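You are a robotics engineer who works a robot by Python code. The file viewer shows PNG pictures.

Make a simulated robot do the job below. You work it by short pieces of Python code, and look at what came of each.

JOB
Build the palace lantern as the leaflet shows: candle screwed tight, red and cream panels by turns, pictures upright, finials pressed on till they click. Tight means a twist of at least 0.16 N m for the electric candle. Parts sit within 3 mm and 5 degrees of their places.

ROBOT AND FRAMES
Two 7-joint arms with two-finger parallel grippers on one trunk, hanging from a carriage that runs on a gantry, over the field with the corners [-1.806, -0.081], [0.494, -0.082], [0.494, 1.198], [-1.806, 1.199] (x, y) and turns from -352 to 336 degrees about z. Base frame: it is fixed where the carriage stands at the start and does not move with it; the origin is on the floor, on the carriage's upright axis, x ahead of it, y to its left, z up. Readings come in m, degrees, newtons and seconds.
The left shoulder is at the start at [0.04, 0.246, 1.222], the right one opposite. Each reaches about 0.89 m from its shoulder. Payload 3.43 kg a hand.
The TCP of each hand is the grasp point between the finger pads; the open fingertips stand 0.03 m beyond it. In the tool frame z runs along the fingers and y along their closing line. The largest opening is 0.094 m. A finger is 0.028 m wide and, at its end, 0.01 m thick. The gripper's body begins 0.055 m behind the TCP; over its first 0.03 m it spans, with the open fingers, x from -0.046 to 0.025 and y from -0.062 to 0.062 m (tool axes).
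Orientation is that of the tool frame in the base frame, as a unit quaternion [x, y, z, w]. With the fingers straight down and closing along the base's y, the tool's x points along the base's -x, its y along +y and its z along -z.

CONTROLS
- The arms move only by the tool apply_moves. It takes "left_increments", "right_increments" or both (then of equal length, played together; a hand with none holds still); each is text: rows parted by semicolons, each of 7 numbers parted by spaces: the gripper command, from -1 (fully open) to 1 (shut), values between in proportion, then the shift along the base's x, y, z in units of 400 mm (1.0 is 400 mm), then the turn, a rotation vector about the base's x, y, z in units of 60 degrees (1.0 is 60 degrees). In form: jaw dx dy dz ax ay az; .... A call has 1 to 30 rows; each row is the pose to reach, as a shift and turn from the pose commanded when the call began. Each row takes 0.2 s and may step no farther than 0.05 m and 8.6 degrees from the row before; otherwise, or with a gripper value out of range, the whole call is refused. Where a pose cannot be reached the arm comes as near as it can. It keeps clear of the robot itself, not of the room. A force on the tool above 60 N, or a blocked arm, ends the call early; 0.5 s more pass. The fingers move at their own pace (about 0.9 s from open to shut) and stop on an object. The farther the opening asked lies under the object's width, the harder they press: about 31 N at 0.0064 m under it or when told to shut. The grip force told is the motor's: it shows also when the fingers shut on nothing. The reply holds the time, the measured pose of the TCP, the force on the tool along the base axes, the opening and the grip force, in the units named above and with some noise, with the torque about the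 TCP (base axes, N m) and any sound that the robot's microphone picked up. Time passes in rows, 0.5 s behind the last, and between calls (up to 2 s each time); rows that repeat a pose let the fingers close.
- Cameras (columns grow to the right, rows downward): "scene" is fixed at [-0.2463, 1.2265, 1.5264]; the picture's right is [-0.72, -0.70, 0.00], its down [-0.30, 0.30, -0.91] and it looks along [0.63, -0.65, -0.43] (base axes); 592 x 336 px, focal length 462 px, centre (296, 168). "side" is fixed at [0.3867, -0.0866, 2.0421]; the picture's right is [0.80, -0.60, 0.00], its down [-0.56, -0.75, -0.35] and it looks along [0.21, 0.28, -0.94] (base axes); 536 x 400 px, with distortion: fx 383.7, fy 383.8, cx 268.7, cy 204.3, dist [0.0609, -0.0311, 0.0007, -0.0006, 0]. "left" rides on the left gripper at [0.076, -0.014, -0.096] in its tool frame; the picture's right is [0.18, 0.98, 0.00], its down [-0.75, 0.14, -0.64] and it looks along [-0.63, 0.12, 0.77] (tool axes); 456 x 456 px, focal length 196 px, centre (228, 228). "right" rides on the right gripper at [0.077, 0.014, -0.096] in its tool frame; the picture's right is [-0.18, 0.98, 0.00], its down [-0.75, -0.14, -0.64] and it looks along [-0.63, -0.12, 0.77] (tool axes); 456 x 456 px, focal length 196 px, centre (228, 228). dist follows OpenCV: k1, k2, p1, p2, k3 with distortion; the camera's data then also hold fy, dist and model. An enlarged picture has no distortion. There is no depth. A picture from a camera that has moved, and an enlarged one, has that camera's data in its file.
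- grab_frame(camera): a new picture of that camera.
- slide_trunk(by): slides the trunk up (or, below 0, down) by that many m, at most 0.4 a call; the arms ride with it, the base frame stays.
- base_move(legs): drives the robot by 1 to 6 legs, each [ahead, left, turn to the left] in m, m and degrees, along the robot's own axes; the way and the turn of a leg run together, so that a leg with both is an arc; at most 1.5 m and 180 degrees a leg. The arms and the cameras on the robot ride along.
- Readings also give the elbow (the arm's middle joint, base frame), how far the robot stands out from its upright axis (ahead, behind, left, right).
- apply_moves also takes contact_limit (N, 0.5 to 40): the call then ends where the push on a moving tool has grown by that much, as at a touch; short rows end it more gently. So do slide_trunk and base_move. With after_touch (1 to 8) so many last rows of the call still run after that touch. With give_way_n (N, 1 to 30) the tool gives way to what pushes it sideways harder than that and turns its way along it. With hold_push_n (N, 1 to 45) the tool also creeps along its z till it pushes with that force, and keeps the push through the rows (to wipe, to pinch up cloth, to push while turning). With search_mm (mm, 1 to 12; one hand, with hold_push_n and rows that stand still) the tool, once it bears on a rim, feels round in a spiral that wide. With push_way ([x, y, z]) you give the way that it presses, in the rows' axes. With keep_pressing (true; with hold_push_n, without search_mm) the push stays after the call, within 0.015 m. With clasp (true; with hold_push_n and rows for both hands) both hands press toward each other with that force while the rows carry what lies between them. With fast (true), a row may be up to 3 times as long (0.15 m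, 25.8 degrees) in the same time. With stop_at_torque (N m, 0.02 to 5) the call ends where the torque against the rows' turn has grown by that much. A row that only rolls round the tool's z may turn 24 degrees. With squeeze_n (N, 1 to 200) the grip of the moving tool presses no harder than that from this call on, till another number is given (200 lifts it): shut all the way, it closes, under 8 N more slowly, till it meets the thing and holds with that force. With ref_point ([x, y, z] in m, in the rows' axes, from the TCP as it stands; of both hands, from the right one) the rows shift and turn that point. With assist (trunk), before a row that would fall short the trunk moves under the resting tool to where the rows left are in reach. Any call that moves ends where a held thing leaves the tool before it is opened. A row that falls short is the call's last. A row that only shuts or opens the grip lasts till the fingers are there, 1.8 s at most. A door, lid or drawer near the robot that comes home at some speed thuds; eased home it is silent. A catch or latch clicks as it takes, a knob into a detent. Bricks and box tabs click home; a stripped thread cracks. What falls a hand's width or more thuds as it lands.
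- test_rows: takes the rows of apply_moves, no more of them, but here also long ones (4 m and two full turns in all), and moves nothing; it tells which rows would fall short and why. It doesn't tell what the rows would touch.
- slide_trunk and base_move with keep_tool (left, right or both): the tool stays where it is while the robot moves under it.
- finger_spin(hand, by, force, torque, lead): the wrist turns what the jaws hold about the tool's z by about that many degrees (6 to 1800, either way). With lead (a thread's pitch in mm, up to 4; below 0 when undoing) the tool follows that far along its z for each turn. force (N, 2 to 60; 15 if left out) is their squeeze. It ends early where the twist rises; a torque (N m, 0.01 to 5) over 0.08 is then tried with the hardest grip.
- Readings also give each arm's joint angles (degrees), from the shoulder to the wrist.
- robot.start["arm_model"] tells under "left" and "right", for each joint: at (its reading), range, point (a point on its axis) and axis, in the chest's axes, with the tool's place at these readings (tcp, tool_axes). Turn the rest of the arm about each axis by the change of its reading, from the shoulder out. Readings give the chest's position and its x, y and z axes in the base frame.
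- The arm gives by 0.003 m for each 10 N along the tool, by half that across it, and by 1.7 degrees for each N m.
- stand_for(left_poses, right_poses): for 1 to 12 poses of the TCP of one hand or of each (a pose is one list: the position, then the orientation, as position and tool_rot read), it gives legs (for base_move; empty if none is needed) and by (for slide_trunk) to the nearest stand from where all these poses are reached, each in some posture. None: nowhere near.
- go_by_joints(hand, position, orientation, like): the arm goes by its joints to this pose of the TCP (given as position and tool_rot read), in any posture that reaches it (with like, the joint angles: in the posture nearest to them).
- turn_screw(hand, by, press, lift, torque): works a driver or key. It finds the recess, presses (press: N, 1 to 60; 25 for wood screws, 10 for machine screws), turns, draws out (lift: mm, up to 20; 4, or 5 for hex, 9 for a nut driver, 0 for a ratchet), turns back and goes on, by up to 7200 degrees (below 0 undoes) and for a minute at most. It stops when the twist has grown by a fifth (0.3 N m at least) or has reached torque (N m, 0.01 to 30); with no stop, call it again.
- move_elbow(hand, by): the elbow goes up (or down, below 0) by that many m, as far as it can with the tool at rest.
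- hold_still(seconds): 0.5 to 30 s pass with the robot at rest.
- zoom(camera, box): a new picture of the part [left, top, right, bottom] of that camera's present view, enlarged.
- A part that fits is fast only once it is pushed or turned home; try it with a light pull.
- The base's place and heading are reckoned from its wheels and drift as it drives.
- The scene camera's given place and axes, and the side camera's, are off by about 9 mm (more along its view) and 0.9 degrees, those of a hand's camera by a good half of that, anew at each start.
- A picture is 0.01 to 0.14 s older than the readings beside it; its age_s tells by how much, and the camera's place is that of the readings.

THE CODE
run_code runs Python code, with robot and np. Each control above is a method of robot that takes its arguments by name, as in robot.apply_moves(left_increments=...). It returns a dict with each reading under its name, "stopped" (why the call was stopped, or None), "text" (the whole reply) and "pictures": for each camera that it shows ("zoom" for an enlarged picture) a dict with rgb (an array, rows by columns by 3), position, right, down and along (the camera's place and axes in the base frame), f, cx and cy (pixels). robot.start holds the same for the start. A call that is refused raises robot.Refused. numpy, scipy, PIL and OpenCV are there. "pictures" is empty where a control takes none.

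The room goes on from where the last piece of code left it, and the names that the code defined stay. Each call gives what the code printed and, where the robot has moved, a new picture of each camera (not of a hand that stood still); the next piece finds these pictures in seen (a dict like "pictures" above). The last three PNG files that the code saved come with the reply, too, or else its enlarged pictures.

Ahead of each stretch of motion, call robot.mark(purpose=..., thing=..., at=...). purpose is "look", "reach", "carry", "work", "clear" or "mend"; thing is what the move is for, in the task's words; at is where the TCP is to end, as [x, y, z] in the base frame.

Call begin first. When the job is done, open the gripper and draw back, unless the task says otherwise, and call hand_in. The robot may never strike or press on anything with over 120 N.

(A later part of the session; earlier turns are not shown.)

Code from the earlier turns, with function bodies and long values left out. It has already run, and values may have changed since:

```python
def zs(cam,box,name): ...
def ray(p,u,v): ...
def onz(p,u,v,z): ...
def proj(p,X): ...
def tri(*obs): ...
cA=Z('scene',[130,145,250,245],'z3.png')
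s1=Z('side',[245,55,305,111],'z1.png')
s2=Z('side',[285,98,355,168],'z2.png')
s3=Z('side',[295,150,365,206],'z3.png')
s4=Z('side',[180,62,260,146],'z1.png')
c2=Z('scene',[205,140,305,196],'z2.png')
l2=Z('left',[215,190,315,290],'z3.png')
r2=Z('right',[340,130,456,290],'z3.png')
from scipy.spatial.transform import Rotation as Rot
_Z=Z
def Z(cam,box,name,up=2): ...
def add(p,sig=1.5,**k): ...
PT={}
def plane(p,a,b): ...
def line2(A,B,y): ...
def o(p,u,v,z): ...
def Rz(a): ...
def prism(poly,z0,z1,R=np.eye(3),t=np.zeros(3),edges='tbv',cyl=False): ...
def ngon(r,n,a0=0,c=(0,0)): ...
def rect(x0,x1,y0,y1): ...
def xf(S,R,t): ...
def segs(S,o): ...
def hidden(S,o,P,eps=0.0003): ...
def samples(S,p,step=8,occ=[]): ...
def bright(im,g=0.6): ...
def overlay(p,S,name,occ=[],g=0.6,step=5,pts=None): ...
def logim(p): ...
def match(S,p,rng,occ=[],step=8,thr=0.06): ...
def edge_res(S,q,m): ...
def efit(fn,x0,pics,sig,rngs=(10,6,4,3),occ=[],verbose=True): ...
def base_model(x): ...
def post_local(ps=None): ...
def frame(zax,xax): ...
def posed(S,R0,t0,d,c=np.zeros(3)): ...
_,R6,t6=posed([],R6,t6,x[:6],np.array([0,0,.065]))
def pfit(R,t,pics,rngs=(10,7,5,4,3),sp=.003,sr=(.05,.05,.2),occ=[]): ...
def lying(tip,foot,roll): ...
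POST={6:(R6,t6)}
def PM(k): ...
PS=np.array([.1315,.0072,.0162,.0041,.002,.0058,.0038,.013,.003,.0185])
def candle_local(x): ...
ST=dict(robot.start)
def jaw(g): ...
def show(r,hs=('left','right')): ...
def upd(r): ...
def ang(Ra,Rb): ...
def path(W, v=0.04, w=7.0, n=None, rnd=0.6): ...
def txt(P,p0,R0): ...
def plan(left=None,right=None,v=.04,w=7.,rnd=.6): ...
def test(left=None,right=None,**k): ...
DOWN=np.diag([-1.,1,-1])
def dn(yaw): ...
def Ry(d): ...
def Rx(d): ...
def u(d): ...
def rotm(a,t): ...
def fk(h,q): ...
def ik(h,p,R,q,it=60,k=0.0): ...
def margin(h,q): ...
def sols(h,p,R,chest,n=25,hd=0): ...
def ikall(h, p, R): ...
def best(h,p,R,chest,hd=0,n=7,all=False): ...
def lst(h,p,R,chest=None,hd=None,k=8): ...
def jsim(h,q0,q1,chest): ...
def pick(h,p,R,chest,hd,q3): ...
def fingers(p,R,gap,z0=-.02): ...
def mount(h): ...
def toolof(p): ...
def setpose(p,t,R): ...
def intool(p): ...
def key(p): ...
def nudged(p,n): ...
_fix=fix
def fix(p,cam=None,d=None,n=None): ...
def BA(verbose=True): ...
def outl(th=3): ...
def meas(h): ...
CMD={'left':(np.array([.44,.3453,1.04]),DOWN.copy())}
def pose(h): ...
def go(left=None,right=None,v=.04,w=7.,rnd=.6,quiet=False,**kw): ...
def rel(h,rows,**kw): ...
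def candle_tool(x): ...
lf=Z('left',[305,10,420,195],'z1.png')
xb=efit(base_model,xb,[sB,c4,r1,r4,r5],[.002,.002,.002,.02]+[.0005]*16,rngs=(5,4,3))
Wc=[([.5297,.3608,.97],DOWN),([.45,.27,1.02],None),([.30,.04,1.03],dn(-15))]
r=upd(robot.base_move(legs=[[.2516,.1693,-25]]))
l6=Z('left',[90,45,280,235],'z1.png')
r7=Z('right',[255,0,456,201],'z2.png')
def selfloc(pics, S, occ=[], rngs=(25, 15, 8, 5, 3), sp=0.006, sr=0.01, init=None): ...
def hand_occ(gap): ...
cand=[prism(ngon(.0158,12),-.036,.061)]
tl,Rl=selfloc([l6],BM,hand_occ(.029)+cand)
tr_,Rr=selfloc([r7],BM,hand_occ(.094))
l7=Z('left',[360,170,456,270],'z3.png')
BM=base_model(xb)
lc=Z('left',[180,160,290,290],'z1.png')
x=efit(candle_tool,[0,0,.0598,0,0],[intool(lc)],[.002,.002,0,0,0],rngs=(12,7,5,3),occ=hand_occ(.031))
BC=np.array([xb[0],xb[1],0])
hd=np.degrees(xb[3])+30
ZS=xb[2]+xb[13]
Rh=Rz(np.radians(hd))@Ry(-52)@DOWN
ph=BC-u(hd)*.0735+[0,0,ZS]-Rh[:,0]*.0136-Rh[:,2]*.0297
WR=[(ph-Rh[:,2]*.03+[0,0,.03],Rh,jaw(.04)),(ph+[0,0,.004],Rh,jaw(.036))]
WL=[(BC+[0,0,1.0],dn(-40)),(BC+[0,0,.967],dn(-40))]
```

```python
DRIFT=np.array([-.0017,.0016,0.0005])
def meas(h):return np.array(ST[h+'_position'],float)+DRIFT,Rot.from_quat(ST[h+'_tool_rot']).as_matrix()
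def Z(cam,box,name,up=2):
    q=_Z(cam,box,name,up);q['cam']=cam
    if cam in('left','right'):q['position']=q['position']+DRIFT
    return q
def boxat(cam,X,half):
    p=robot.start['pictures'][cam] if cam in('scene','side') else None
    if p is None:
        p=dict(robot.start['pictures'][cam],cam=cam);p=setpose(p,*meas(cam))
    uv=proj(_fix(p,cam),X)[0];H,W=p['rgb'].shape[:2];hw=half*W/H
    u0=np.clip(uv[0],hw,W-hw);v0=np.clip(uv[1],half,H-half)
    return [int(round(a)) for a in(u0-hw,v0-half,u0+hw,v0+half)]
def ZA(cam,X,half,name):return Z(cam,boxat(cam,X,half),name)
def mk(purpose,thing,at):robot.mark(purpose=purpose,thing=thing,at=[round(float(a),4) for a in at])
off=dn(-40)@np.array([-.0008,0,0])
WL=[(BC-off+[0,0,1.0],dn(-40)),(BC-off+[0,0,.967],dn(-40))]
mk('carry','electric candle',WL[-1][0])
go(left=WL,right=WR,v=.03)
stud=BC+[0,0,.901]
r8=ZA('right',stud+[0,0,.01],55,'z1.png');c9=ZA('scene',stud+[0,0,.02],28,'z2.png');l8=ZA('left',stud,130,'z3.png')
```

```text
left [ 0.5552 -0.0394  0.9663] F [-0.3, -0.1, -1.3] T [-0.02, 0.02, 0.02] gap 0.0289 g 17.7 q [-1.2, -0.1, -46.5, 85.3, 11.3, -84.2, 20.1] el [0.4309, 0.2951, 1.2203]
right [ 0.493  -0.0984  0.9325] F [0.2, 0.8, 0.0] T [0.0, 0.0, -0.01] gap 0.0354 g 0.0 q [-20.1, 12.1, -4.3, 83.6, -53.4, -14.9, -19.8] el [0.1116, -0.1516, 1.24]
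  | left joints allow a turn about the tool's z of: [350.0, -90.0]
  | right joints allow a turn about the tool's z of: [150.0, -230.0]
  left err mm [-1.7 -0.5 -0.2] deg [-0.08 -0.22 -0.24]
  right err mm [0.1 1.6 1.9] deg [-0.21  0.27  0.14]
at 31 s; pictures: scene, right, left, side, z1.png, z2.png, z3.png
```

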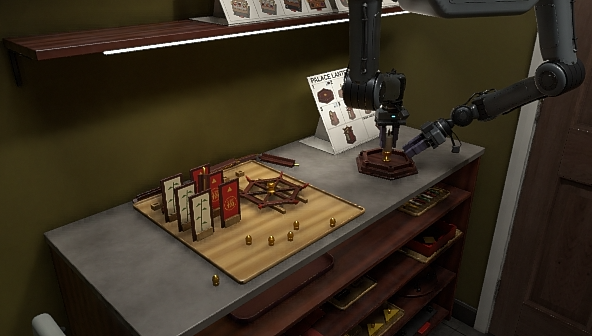

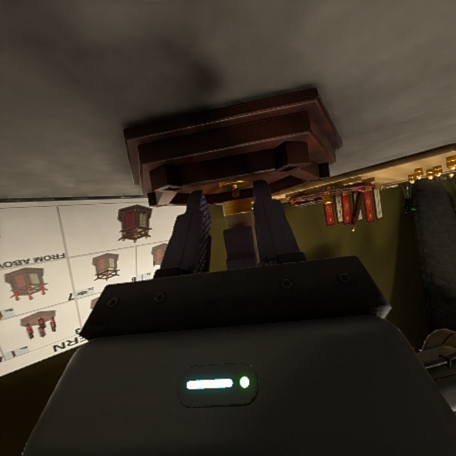

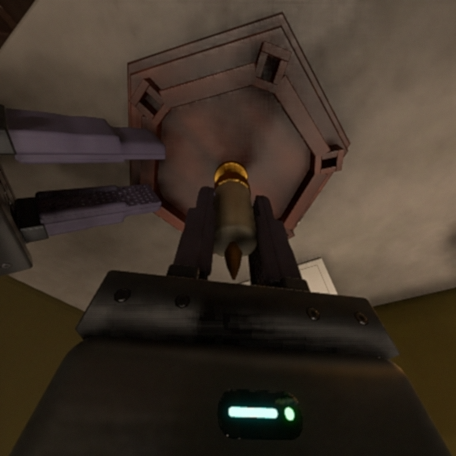

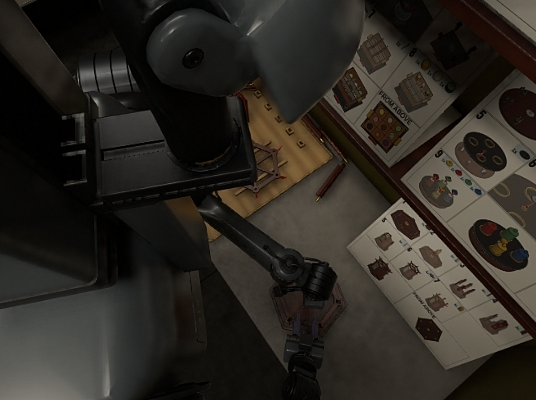

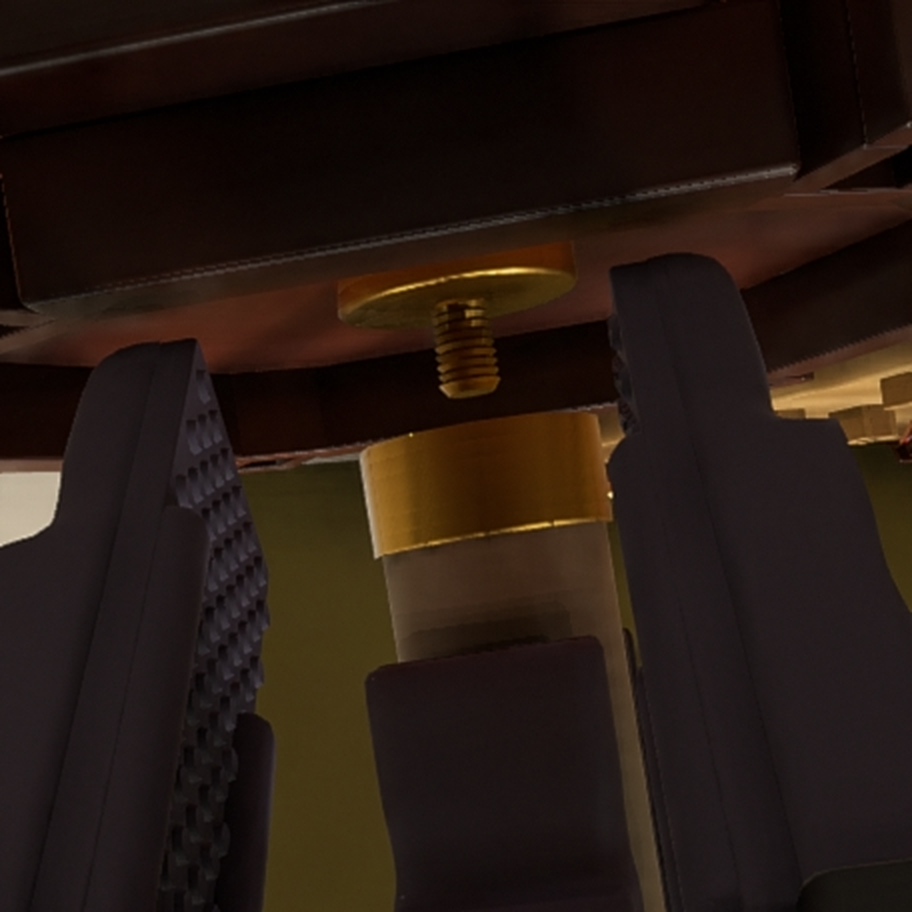

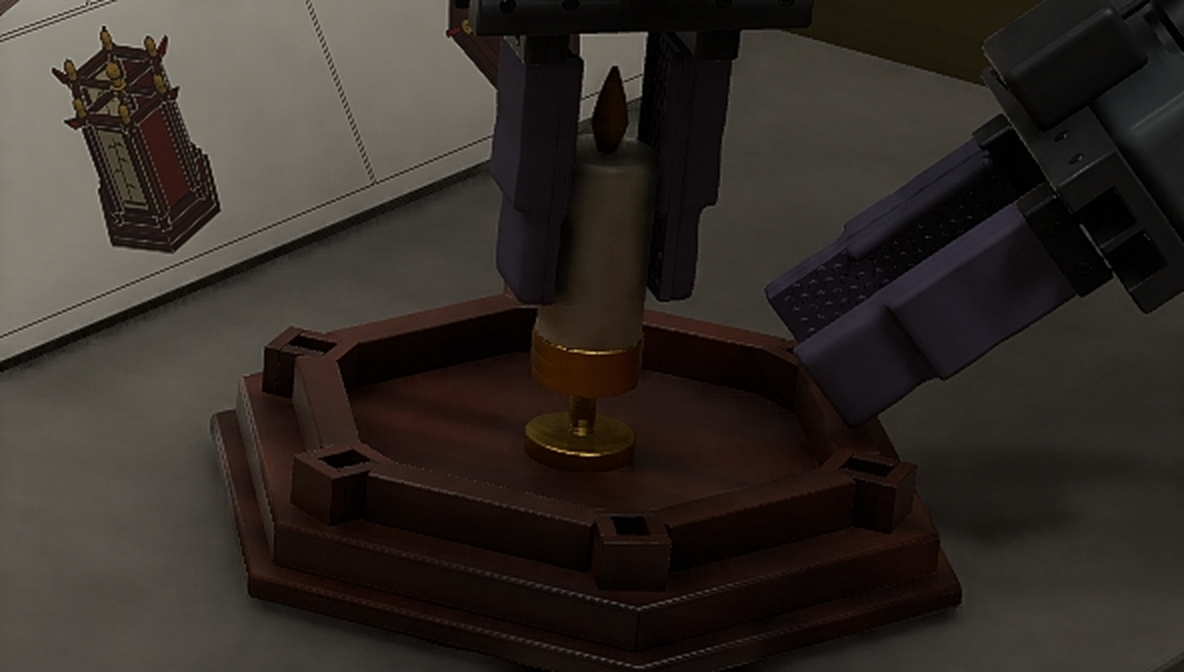

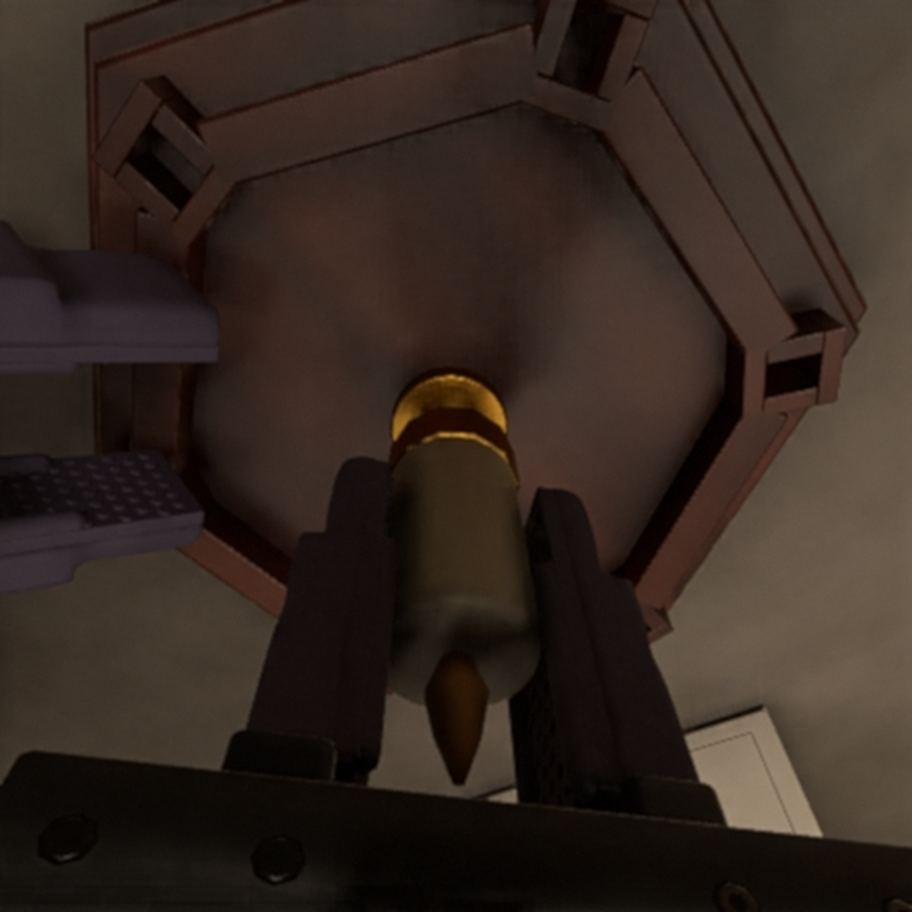

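```python
def disc(x):return xf([prism(ngon(.0155,24),.0235,.0289,edges='tv',cyl=True),prism(ngon(.0039,12),.0289,.040,edges='v',cyl=True)],np.eye(3),x[:3])
def cw(x):return xf([prism(ngon(.0149,24),.0137,.028,edges='v',cyl=True),prism(ngon(.0155,24),0,.0137,edges='btv',cyl=True)],np.eye(3),x[:3])
xd=efit(disc,[xb[0],xb[1],xb[2]],[r8,c9],[.002]*3,rngs=(20,12,7,4));xk=efit(cw,[xb[0],xb[1],.907],[r8,c9],[.002]*3,rngs=(20,12,7,4))
print(xd,xk,(xk-xd)*1000)
overlay(r8,disc(xd)+cw(xk),'z1.png');overlay(c9,disc(xd)+cw(xk),'z2.png')
t,R=selfloc([l8],BM,hand_occ(.029)+cand,sr=0,rngs=(12,8,5,3));print(t,Rot.from_matrix(R@dn(-40).T).as_rotvec(degrees=True),CMD['left'][0])
```

```text
n [88, 43] med [0.7, 0.93]
n [120, 61] med [0.59, 1.91]
[ 0.555  -0.0363  0.8608] [ 0.555  -0.0359  0.9071] [ 0.0157  0.3949 46.3198]
n [1075] med [0.96]
[ 0.555  -0.0369  0.9671] [-0.031  -0.2226 -0.3754] [ 0.5552 -0.0373  0.967 ]
at 31 s; pictures: z1.png, z2.png
```

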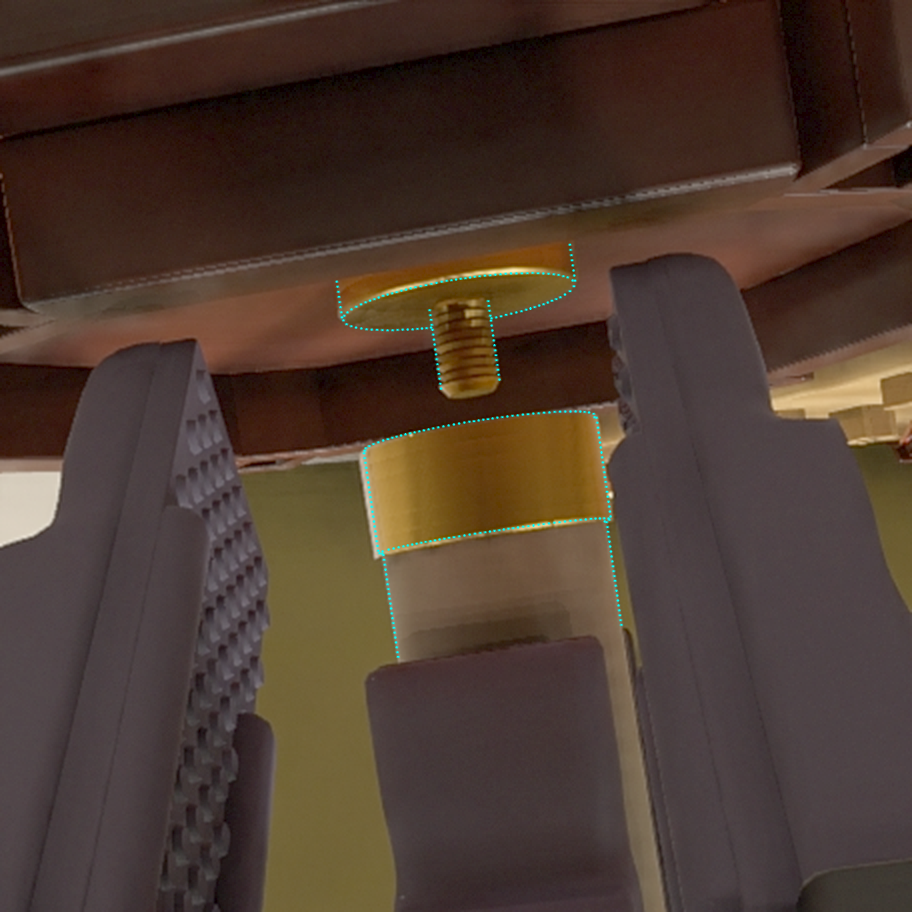

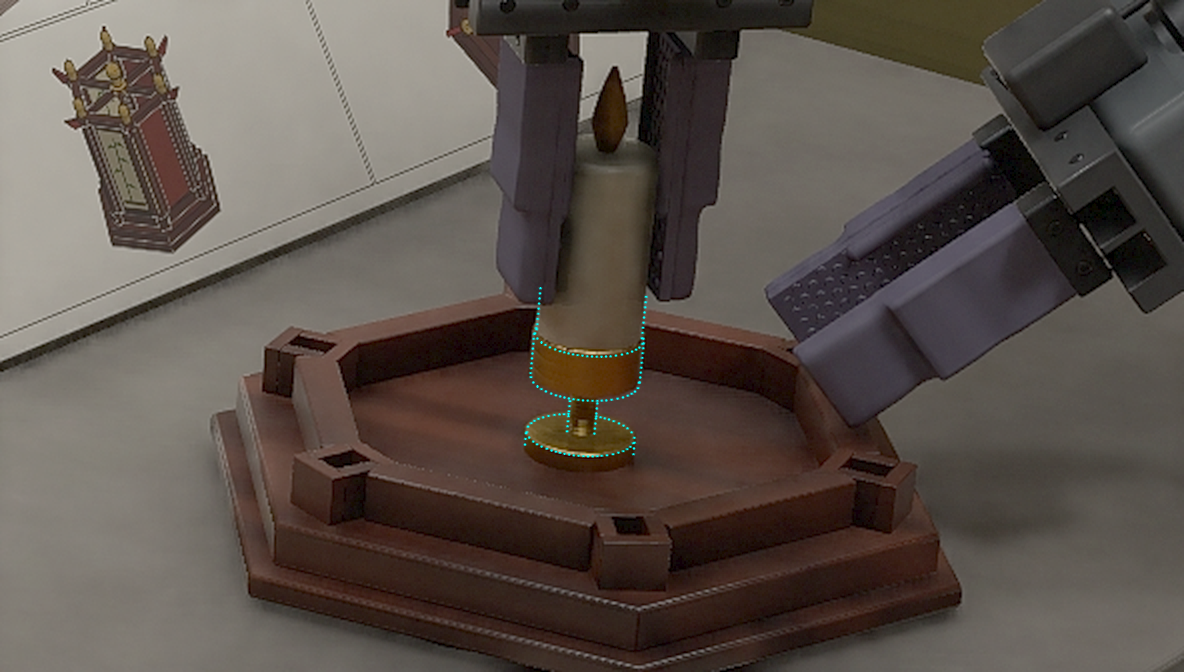

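```python
mk('work','lantern base (hold it still)',ph)
rel('right',[(None,)]*6,hold_push_n=12,push_way=[0,0,-1],keep_pressing=True)
mk('carry','electric candle',BC+[0,0,.958])
rel('left',[(None,[.0002,-.0005,-.002])]+[(None,[.0002,-.0005,-.003])]*7,hold_push_n=4)
r8=ZA('right',stud+[0,0,.01],55,'z1.png')
print(ST['right_contact_force'],ST['right_position'])
```

```text
right [ 0.4962 -0.1006  0.929 ] F [-0.6, 0.3, 10.0] T [0.2, -0.1, -0.02] gap 0.0354 g 0.0 q [-19.6, 12.1, -4.5, 82.2, -53.4, -13.7, -20.5] el [0.1137, -0.1527, 1.2352]
  | right joints allow a turn about the tool's z of: [150.0, -230.0]
left [ 0.555  -0.0395  0.9515] F [-1.6, 2.1, 2.2] T [0.07, -0.05, -0.02] gap 0.0289 g 18.6 q [-1.1, -0.9, -45.8, 82.4, 11.1, -82.0, 20.1] el [0.4292, 0.2884, 1.2208]
  | left joints allow a turn about the tool's z of: [340.0, -70.0]
[-0.7, 0.0, 12.7] [0.4959, -0.0992, 0.9278]
at 35 s; pictures: scene, right, left, side, z1.png
```

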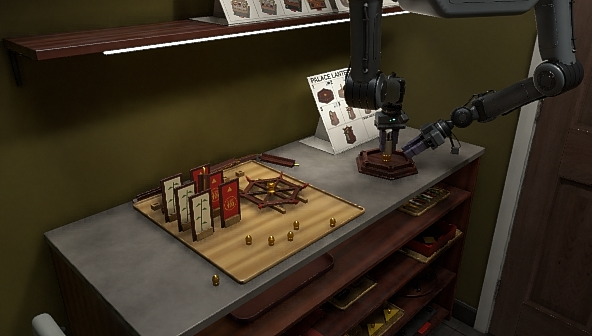

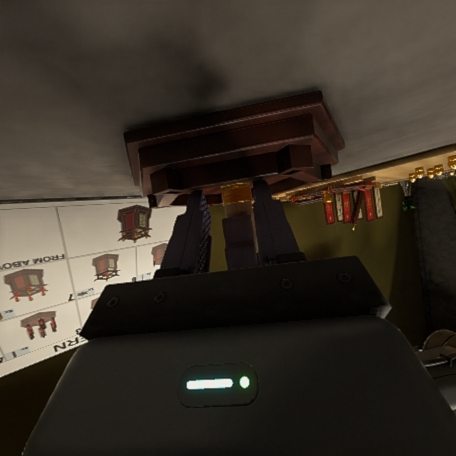

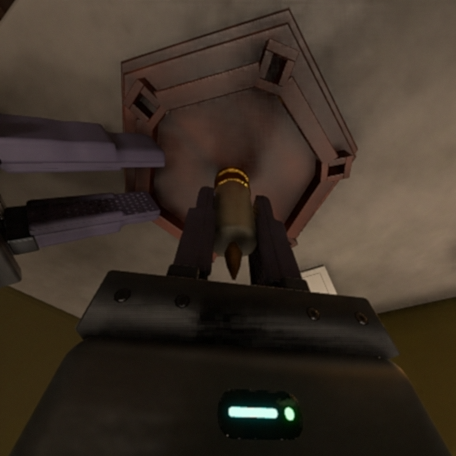

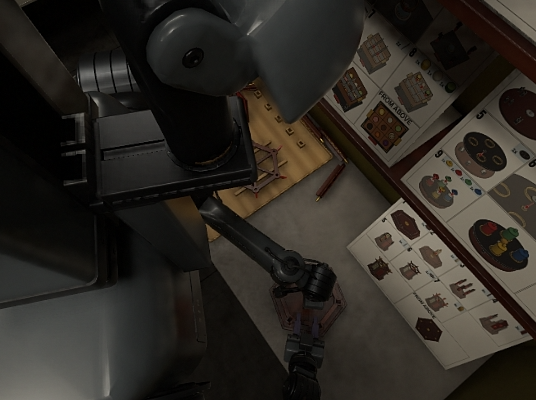

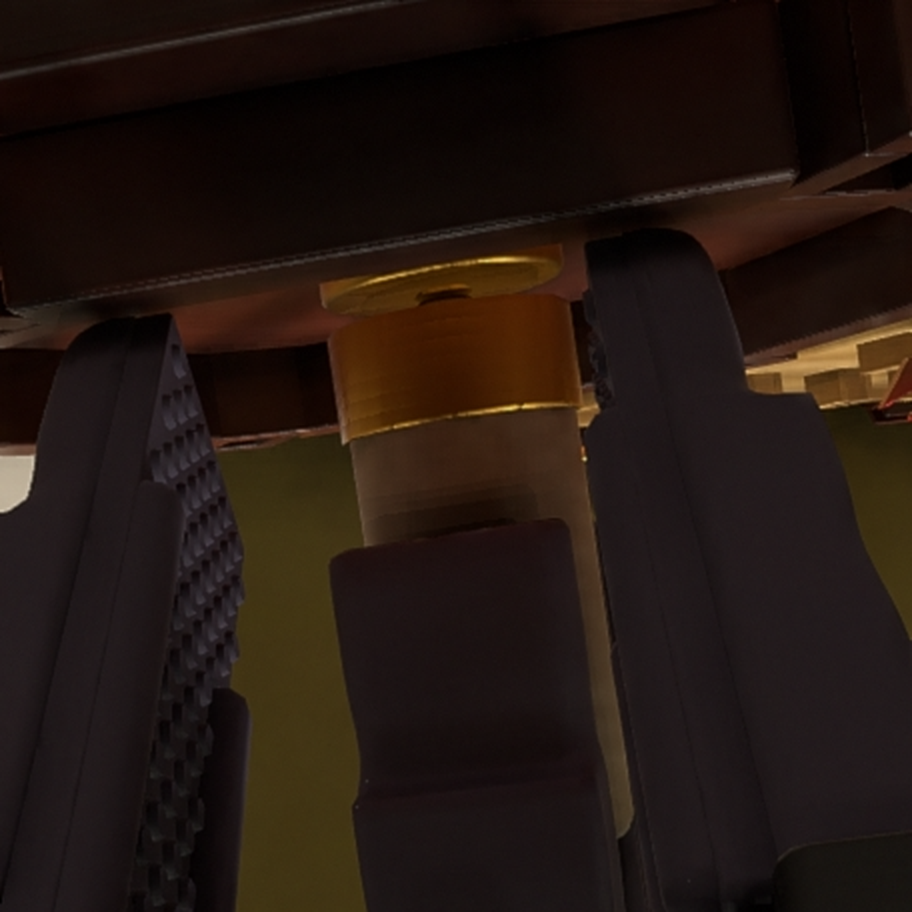

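```python
mk('work','electric candle (screw tight)',BC+[0,0,.949])
r=upd(robot.finger_spin(hand='left',by=1260,force=15,torque=0.22,lead=1.5));show(r);CMD.pop('left',None)
r8=ZA('right',stud+[0,0,.01],55,'z1.png');c9=ZA('scene',stud+[0,0,.02],28,'z2.png')
```

```text
STOPPED the twist at the wrist rose to the torque asked for
left [ 0.5554 -0.0378  0.9479] F [0.3, -0.2, -0.1] T [0.03, 0.0, 0.02] gap 0.0452 g 0.0 q [30.5, 6.8, -74.3, 72.3, -66.5, -56.1, -10.2] el [0.5946, 0.2552, 1.2715]
right [ 0.4948 -0.1     0.929 ] F [0.6, 0.5, 13.1] T [0.22, -0.04, 0.01] gap 0.0354 g 0.1 q [-19.4, 12.1, -4.5, 82.0, -53.5, -13.6, -20.5] el [0.1131, -0.1515, 1.2357]
  | fingers rolled: 1059.0
  | strokes: 8
  | stopped: the twist at the wrist rose to the torque asked for
at 103 s; pictures: scene, left, side, z1.png, z2.png
```

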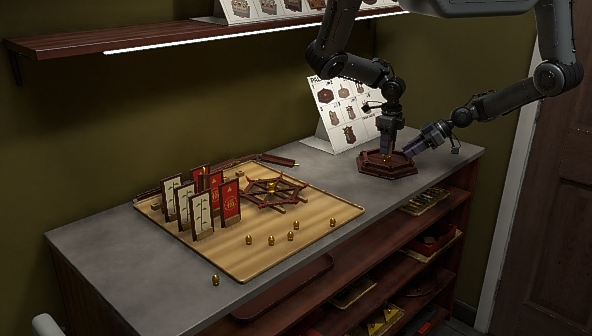

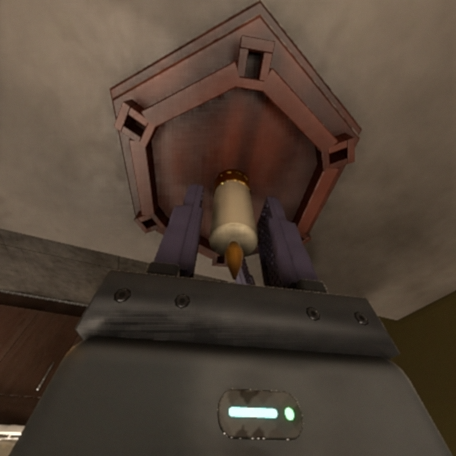

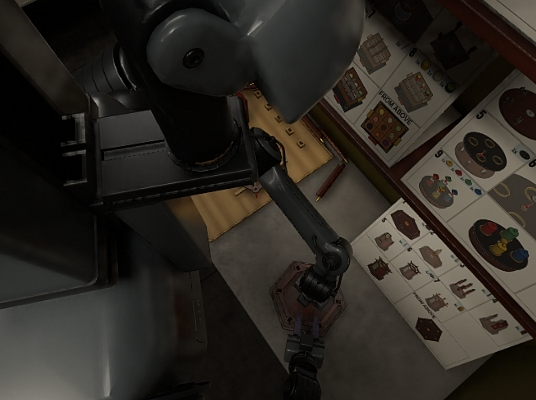

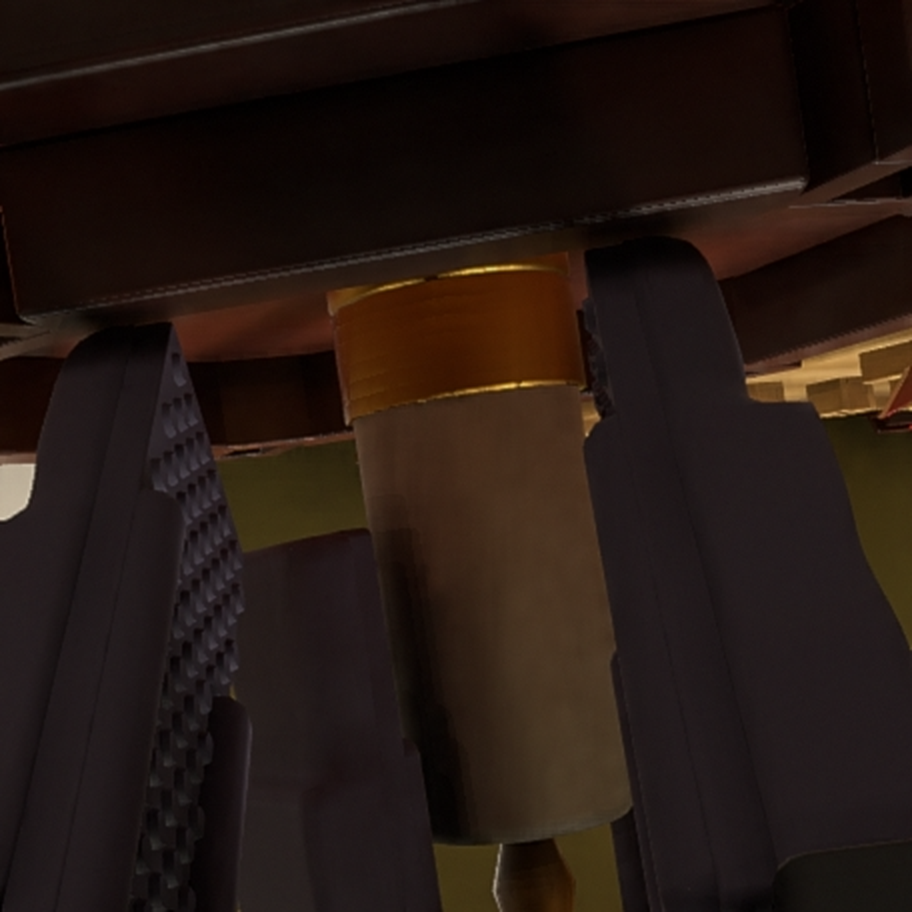

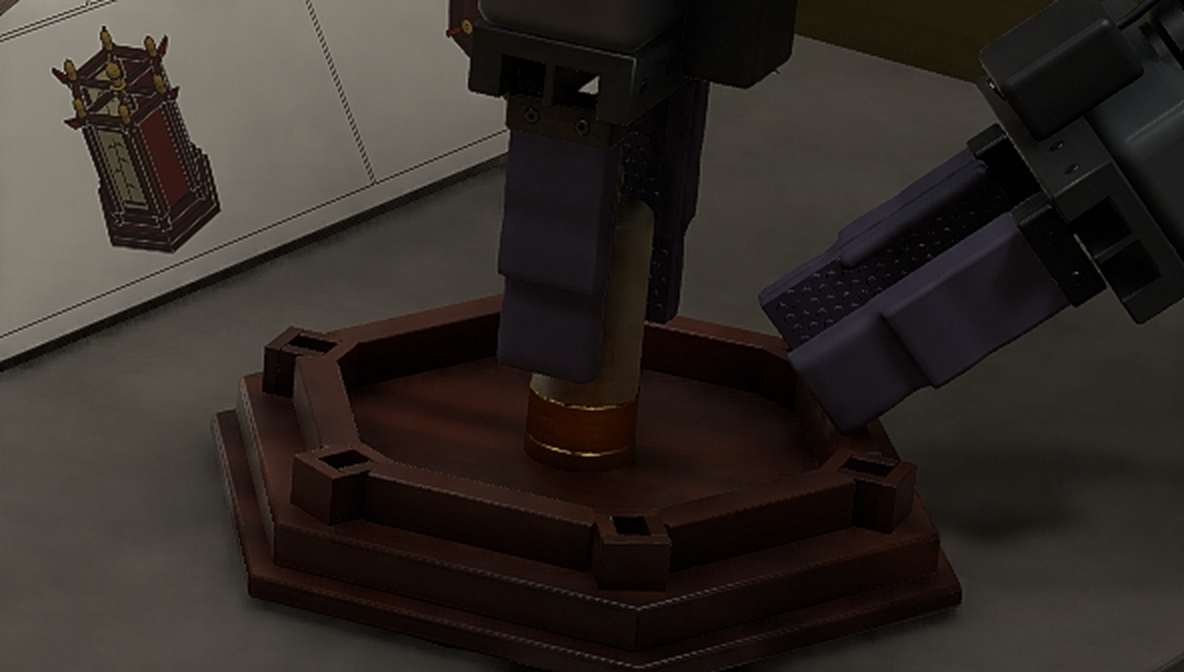

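```python
l9=Z('left',[100,0,370,270],'z1.png')
t,R=selfloc([l9],BM,hand_occ(.045)+cand,sr=0,rngs=(12,8,5,3));print(t,toolof(l9)[0],meas('left')[0],Rot.from_matrix(R@DOWN.T).as_rotvec(degrees=True));CMD['left']=(t,R)
sh=np.array([-.0043,-.0020,-.0012])
POST[6]=(R6,t6+sh);POST[5]=(POST[5][0],POST[5][1]+sh);POST[4]=(POST[4][0],POST[4][1]+sh);POST[3]=(POST[3][0],POST[3][1]+sh)
POST[2]=lying(np.array([.9311,.6065,.889])+sh,np.array([.797,.6989,.874])+sh,15)
def panel_solid(k):
    a,b=PT[k+'m'],PT.get(k+'p',PT[k+'m']+[0,.065,0]);x=(a[0]+b[0])/2
    return prism(rect(x-.0015,x+.0015,a[1],b[1]),.863,.992)
RACK=[panel_solid(k) for k in['R1','R2','R3','C1','C2','C3']]
TRAY=[prism(rect(.415,.9135,.271,.728),.86,.868)]
POST[6]=pfit(*POST[6],[s3,c2,l7],rngs=(14,10,7,5,3))
POST[4]=pfit(*POST[4],[s2,c2],occ=RACK+TRAY)
POST[5]=pfit(*POST[5],[s2,s3,c2,l7],occ=RACK+TRAY+PM(4)+PM(6))
POST[2]=pfit(*POST[2],[s1,s4,r2],occ=RACK)
POST[3]=pfit(*POST[3],[s1,cA,l2],occ=RACK+TRAY+PM(2))
def pinfo(k):
    R,t=POST[k];print(k,'foot',t-R[:,2]*PS[7],'tip',t+R[:,2]*(PS[0]+PS[9]),'out',R[:,0],'fins',R@u(120),R@u(-120))
for k in(2,3,4,5,6):pinfo(k)
overlay(s1,PM(2)+PM(3),'z1.png',g=.5,occ=RACK);overlay(s2,PM(4)+PM(5),'z2.png',g=.5);overlay(l7,PM(5)+PM(6),'z3.png')
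A=plane(s3,(790,105),(1072,420));B=plane(c2,(640,175),(1130,0));print(line2(A,B,0.0),line2(A,B,0.6))
```

```text
n [1248] med [0.83]
[ 0.5564 -0.0376  0.9496] [ 0.5541 -0.0379  0.9491] [ 0.5537 -0.0362  0.9484] [   0.6636    0.1786 -169.3608]
n [461, 513, 390] med [0.51, 0.52, 1.54]
n [393, 298] med [0.41, 0.53]
n [377, 197, 219, 330] med [0.55, 0.79, 0.98, 0.84]
n [493, 355, 99] med [0.59, 0.82, 0.82]
n [562, 144, 263] med [1.2, 0.62, 1.73]
2 foot [0.7925 0.6978 0.8713] tip [0.9296 0.6101 0.8793] out [0.5302 0.8399 0.1158] fins [-0.3547 -0.4818  0.8013] [-0.1755 -0.3581 -0.917 ]
3 foot [0.93   0.7137 0.8661] tip [0.9322 0.5507 0.867 ] out [-0.6685 -0.0135 -0.7436] fins [ 0.9782  0.0119 -0.2072] [-0.3097  0.0016  0.9508]
4 foot [0.9198 0.4907 0.8745] tip [0.9097 0.3284 0.886 ] out [-0.9968  0.0583 -0.0556] fins [ 0.5427 -0.0932 -0.8347] [0.454  0.035  0.8903]
5 foot [0.9388 0.3868 0.8723] tip [0.9327 0.2239 0.8715] out [-0.0062 -0.0048  1.    ] fins [-0.8623  0.0347 -0.5052] [ 0.8685 -0.03   -0.4948]
6 foot [0.9213 0.2294 0.8673] tip [0.7652 0.1823 0.8673] out [ 0.1686 -0.5592 -0.8117] fins [ 0.1187 -0.3934  0.9117] [-0.2873  0.9526 -0.1   ]
[0.952  0.     0.8584] [0.9518 0.6    0.8611]
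at 103 s; pictures: z1.png, z2.png, z3.png
```

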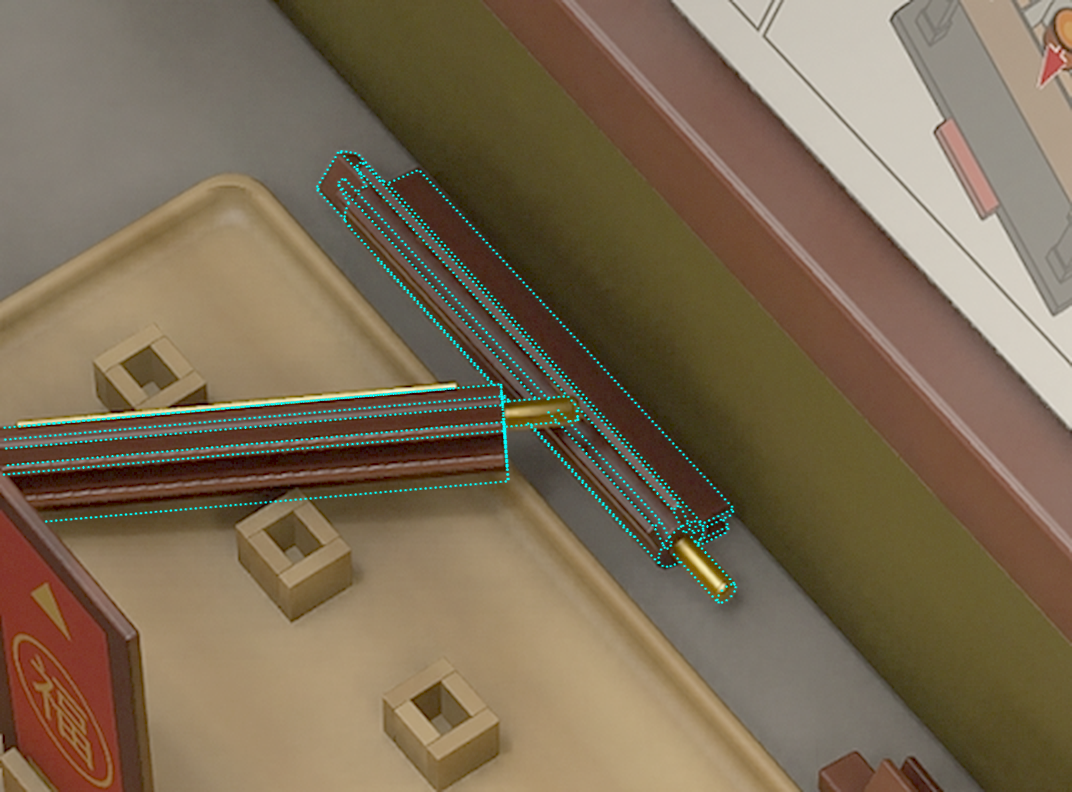

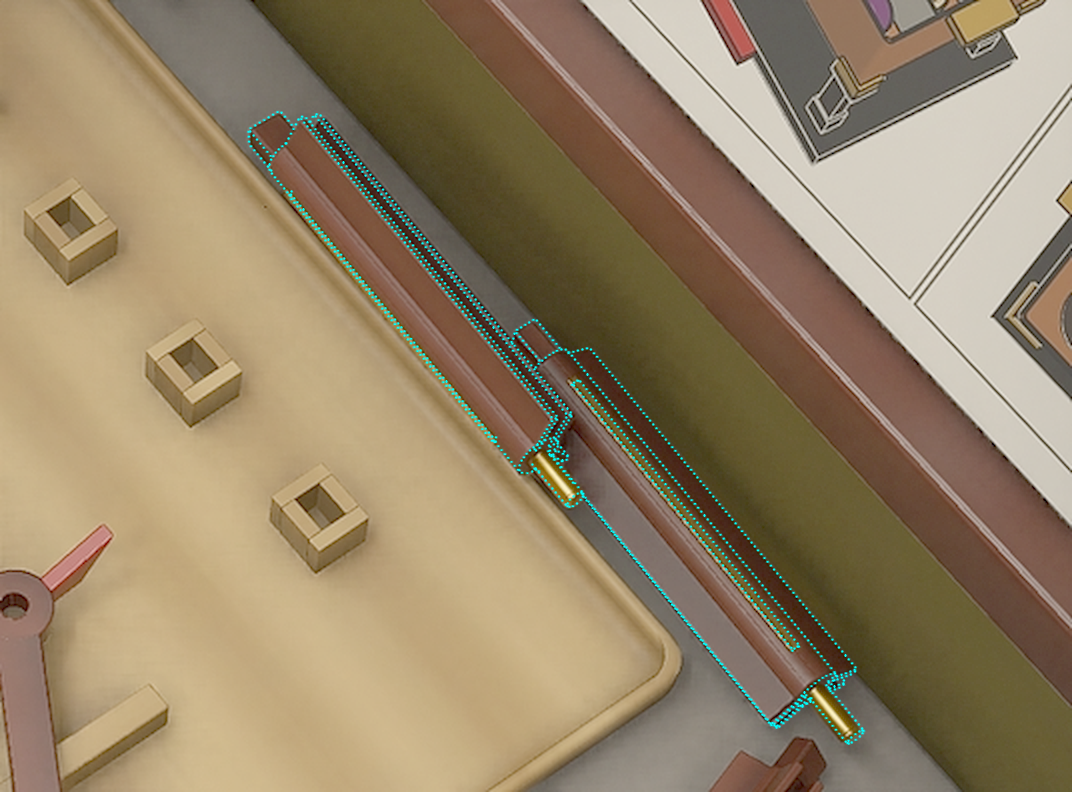

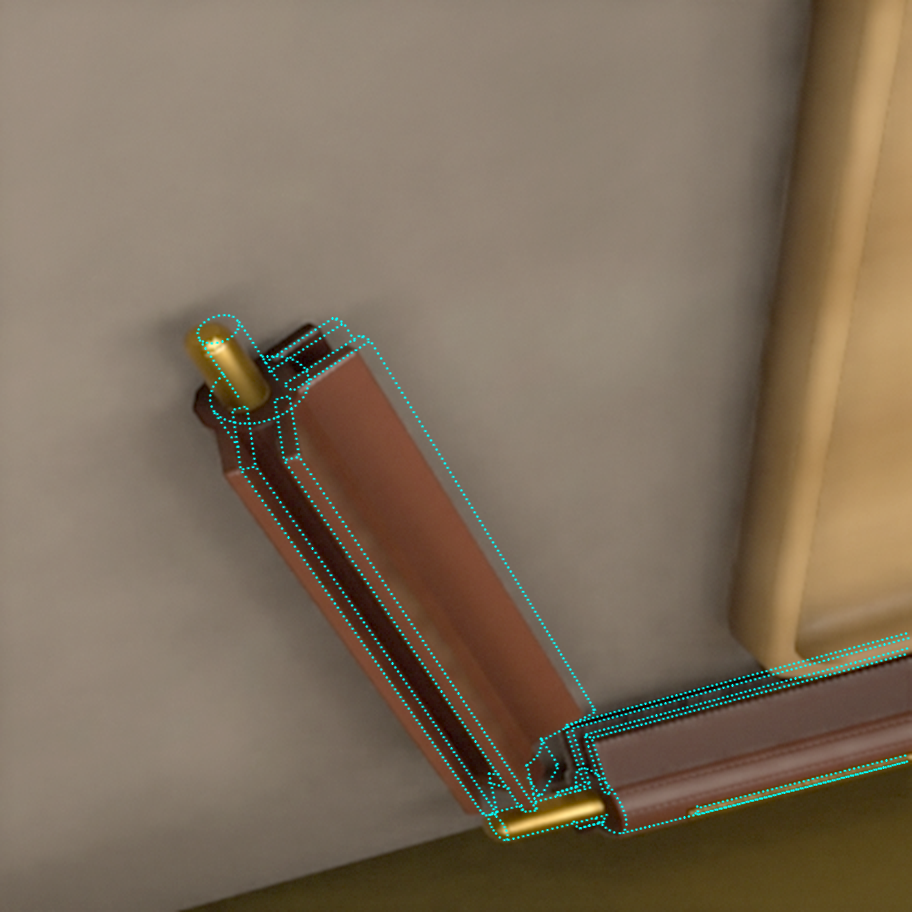

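```python
POST[6]=pfit(R6,t6+sh,[s3,c2]);POST[5]=pfit(*POST[5],[s2,s3,c2],occ=RACK+TRAY+PM(4)+PM(6))
POST[2]=pfit(*lying(np.array([.9311,.6065,.889])+sh,np.array([.794,.696,.881])+sh,33),[s1,s4,r2],occ=RACK,rngs=(8,6,4,3),sr=(.03,.03,.05))
# leaning post
POST[1]=lying(PT['P1t'],[.655,.640,.866],0)
for k in(2,5,6):pinfo(k)
overlay(s1,PM(2),'z1.png',g=.5,occ=RACK)
SOCK=dict(zip('bafedc',range(6)))
def sock(s):
    a=xb[3]+SOCK[s]*np.pi/3;return Rz(a),np.array([xb[0]+.085*np.cos(a),xb[1]+.085*np.sin(a),ZS])
def grasp(psi,h,tip,lat=0,cam=1):
    # tool in the post frame: comes from angle psi, fingertips 'tip' short of the axis, camera on the pin side
    d=u(psi);R=frame(-d,[0,0,cam]);return R,d*(tip+.03)+u(psi+90)*lat+[0,0,h]
def comp(A,B):return A[0]@B[0],A[1]+A[0]@B[1]
def inv(A):return A[0].T,-A[0].T@A[1]
CH=np.array([.284,.117,1.56]);HD=-25.3
GR={6:grasp(120,.065,.0075),3:grasp(-120-12,.065,.0075),4:grasp(-55,.085,-.004),2:grasp(55,.075,-.005),5:grasp(28,.147,-.003)}
for k,ss in((6,'cba'),(2,'baf'),(3,'edc'),(4,'fed'),(5,'afe')):
    R,t=comp(POST[k],GR[k]);print(k,'pick',t,R[:,2])
    for z in(1.38,1.44,1.5):
        c=np.r_[CH[:2],z];m,q=best('left',t,R,c,HD);s_='  z%.2f pick %d %s'%(z,m,None if q is None else q.round().astype(int))
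        for s in ss:
            R2,t2=comp(sock(s),GR[k]);m,q=best('left',t2,R2,c,HD);s_+=' | %s %d %s'%(s,m,None if q is None else q.round().astype(int))
        print(s_)
```

```text
n [530, 513] med [0.53, 1.05]
n [380, 195, 225] med [0.57, 0.83, 0.74]
n [504, 352, 131] med [0.55, 1.06, 1.43]
2 foot [0.7875 0.6909 0.8821] tip [0.9247 0.6033 0.8901] out [0.4577 0.7592 0.4628] fins [-0.4765 -0.6975  0.5351] [ 0.0188 -0.0616 -0.9979]
5 foot [0.9394 0.3873 0.8711] tip [0.932  0.2244 0.8731] out [-0.0059  0.0122  0.9999] fins [-0.8622  0.0331 -0.5055] [ 0.868  -0.0453 -0.4944]
6 foot [0.9215 0.2299 0.8674] tip [0.7655 0.1828 0.8674] out [ 0.1934 -0.6419 -0.742 ] fins [ 0.0894 -0.2941  0.9516] [-0.2827  0.936  -0.2096]
6 pick [0.8502 0.1963 0.9031] [-0.0894  0.2941 -0.9516]
  z1.38 pick 4 [  15   11   -8   84    1 -111   45] | c 40 [  45   39 -104   92   21   31 -132] | b 12 [  12   32  -96  104   72   -2 -159] | a -1 [ -29  -25  -45   77   85   39 -168]
  z1.44 pick 13 [  15   10   -9   74   -1 -101   48] | c 40 [  39   32 -103   78   23   38 -132] | b 18 [   4   27  -87   90   66    6 -153] | a -7 [ -23  -31  -32   58   87   45 -153]
  z1.50 pick 29 [ 25  13 -10  51 -52 -86  96] | c 43 [  34   24 -103   61   28   46 -129] | b 22 [   0   20  -79   74   62   15 -147] | a -4 [ -4 -28  20  19 -86 103  69]
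2 pick [0.8622 0.647  0.9112] [-0.0283 -0.1347 -0.9905]
  z1.38 pick 33 [  68   79 -113   54  -50   29 -114] | b 40 [  47   48 -105   94   17   41 -132] | a 12 [-51 -11   0 115 -36  17 159] | f -3 [ -37  -26  -50   75   87   47 -165]
  z1.44 pick 39 [  51   70 -103   41  -44   33 -114] | b 40 [  42   41 -105   81   21   47 -132] | a 16 [  -3   36  -87   99   64   14 -156] | f -11 [ -29  -34  -35   53   91   53 -147]
  z1.50 pick 28 [ 21  33  62  30   1 -76 105] | b 42 [  36   33 -104   64   27   54 -129] | a 22 [  -7   29  -79   83   61   22 -150] | f -5 [-12 -28   2  23 -82 112  69]
3 pick [0.9271 0.6359 0.9038] [ 0.1053 -0.0046 -0.9944]
  z1.38 pick 35 [ 32  28  54  48  49 -80   9] | e 28 [  48   39 -119  103   22   29 -141] | d 16 [-38  -4 -30 103 -11  15 156] | c -9 [  -6  -32  -54   48   91   24 -162]
  z1.44 pick 40 [ 20  32  54  43 -16 -74  72] | e 29 [  41   33 -117   90   24   35 -141] | d 16 [   9   15  -99   83   64    4 -156] | c -8 [ 19 -32  12  -6 -76 111  69]
  z1.50 pick -99 None | e 31 [  34   28 -113   75   24   43 -141] | d 22 [   3    9  -91   66   60   15 -150] | c -2 [  32  -26 -141   34    1 -111  -39]
4 pick [0.8977 0.3956 0.9018] [ 0.6137 -0.0941 -0.7839]
  z1.38 pick 40 [-14  18  29  99 -36 -48 132] | f 22 [  36   54 -116  115   31   24 -150] | e 16 [-49  -4 -41 105  11  30 153] | d -24 [ -2 -47   7  25 -68 113  63]
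  z1.44 pick 43 [-15  21  21  90 -25 -39 129] | f 25 [  32   47 -116  103   35   29 -147] | e 16 [-45  -6 -37  93   8  37 156] | d -20 [ 17 -43  33  -5 -22 116 114]
  z1.50 pick 45 [-12  23  14  78 -18 -30 126] | f 29 [  29   39 -117   87   43   34 -141] | e 13 [ -14    3  -80   67   71   24 -159] | d -99 None
5 pick [0.9193 0.2283 0.8968] [ 0.4741 -0.032  -0.8799]
  z1.38 pick 40 [  66   56 -102   92  -39  -37 -132] | a 16 [  41   59 -123  127   53    9 -150] | f 13 [-52  -1 -55 114  44  37 159] | e -35 [-31 -58  -4  53 -50 116  78]
  z1.44 pick 40 [  3  18  -2  85 -10 -60 129] | a 25 [  31   54 -116  115   53   14 -147] | f 10 [-54  -8 -43 104  32  43 162] | e -35 [-18 -58  15  40 -37 116  99]
  z1.50 pick 41 [  5  18  -8  73  -6 -50 129] | a 28 [  22   49 -107  102   51   20 -144] | f 7 [-52 -15 -31  93  21  50 162] | e -99 None
at 103 s; pictures: z1.png
```

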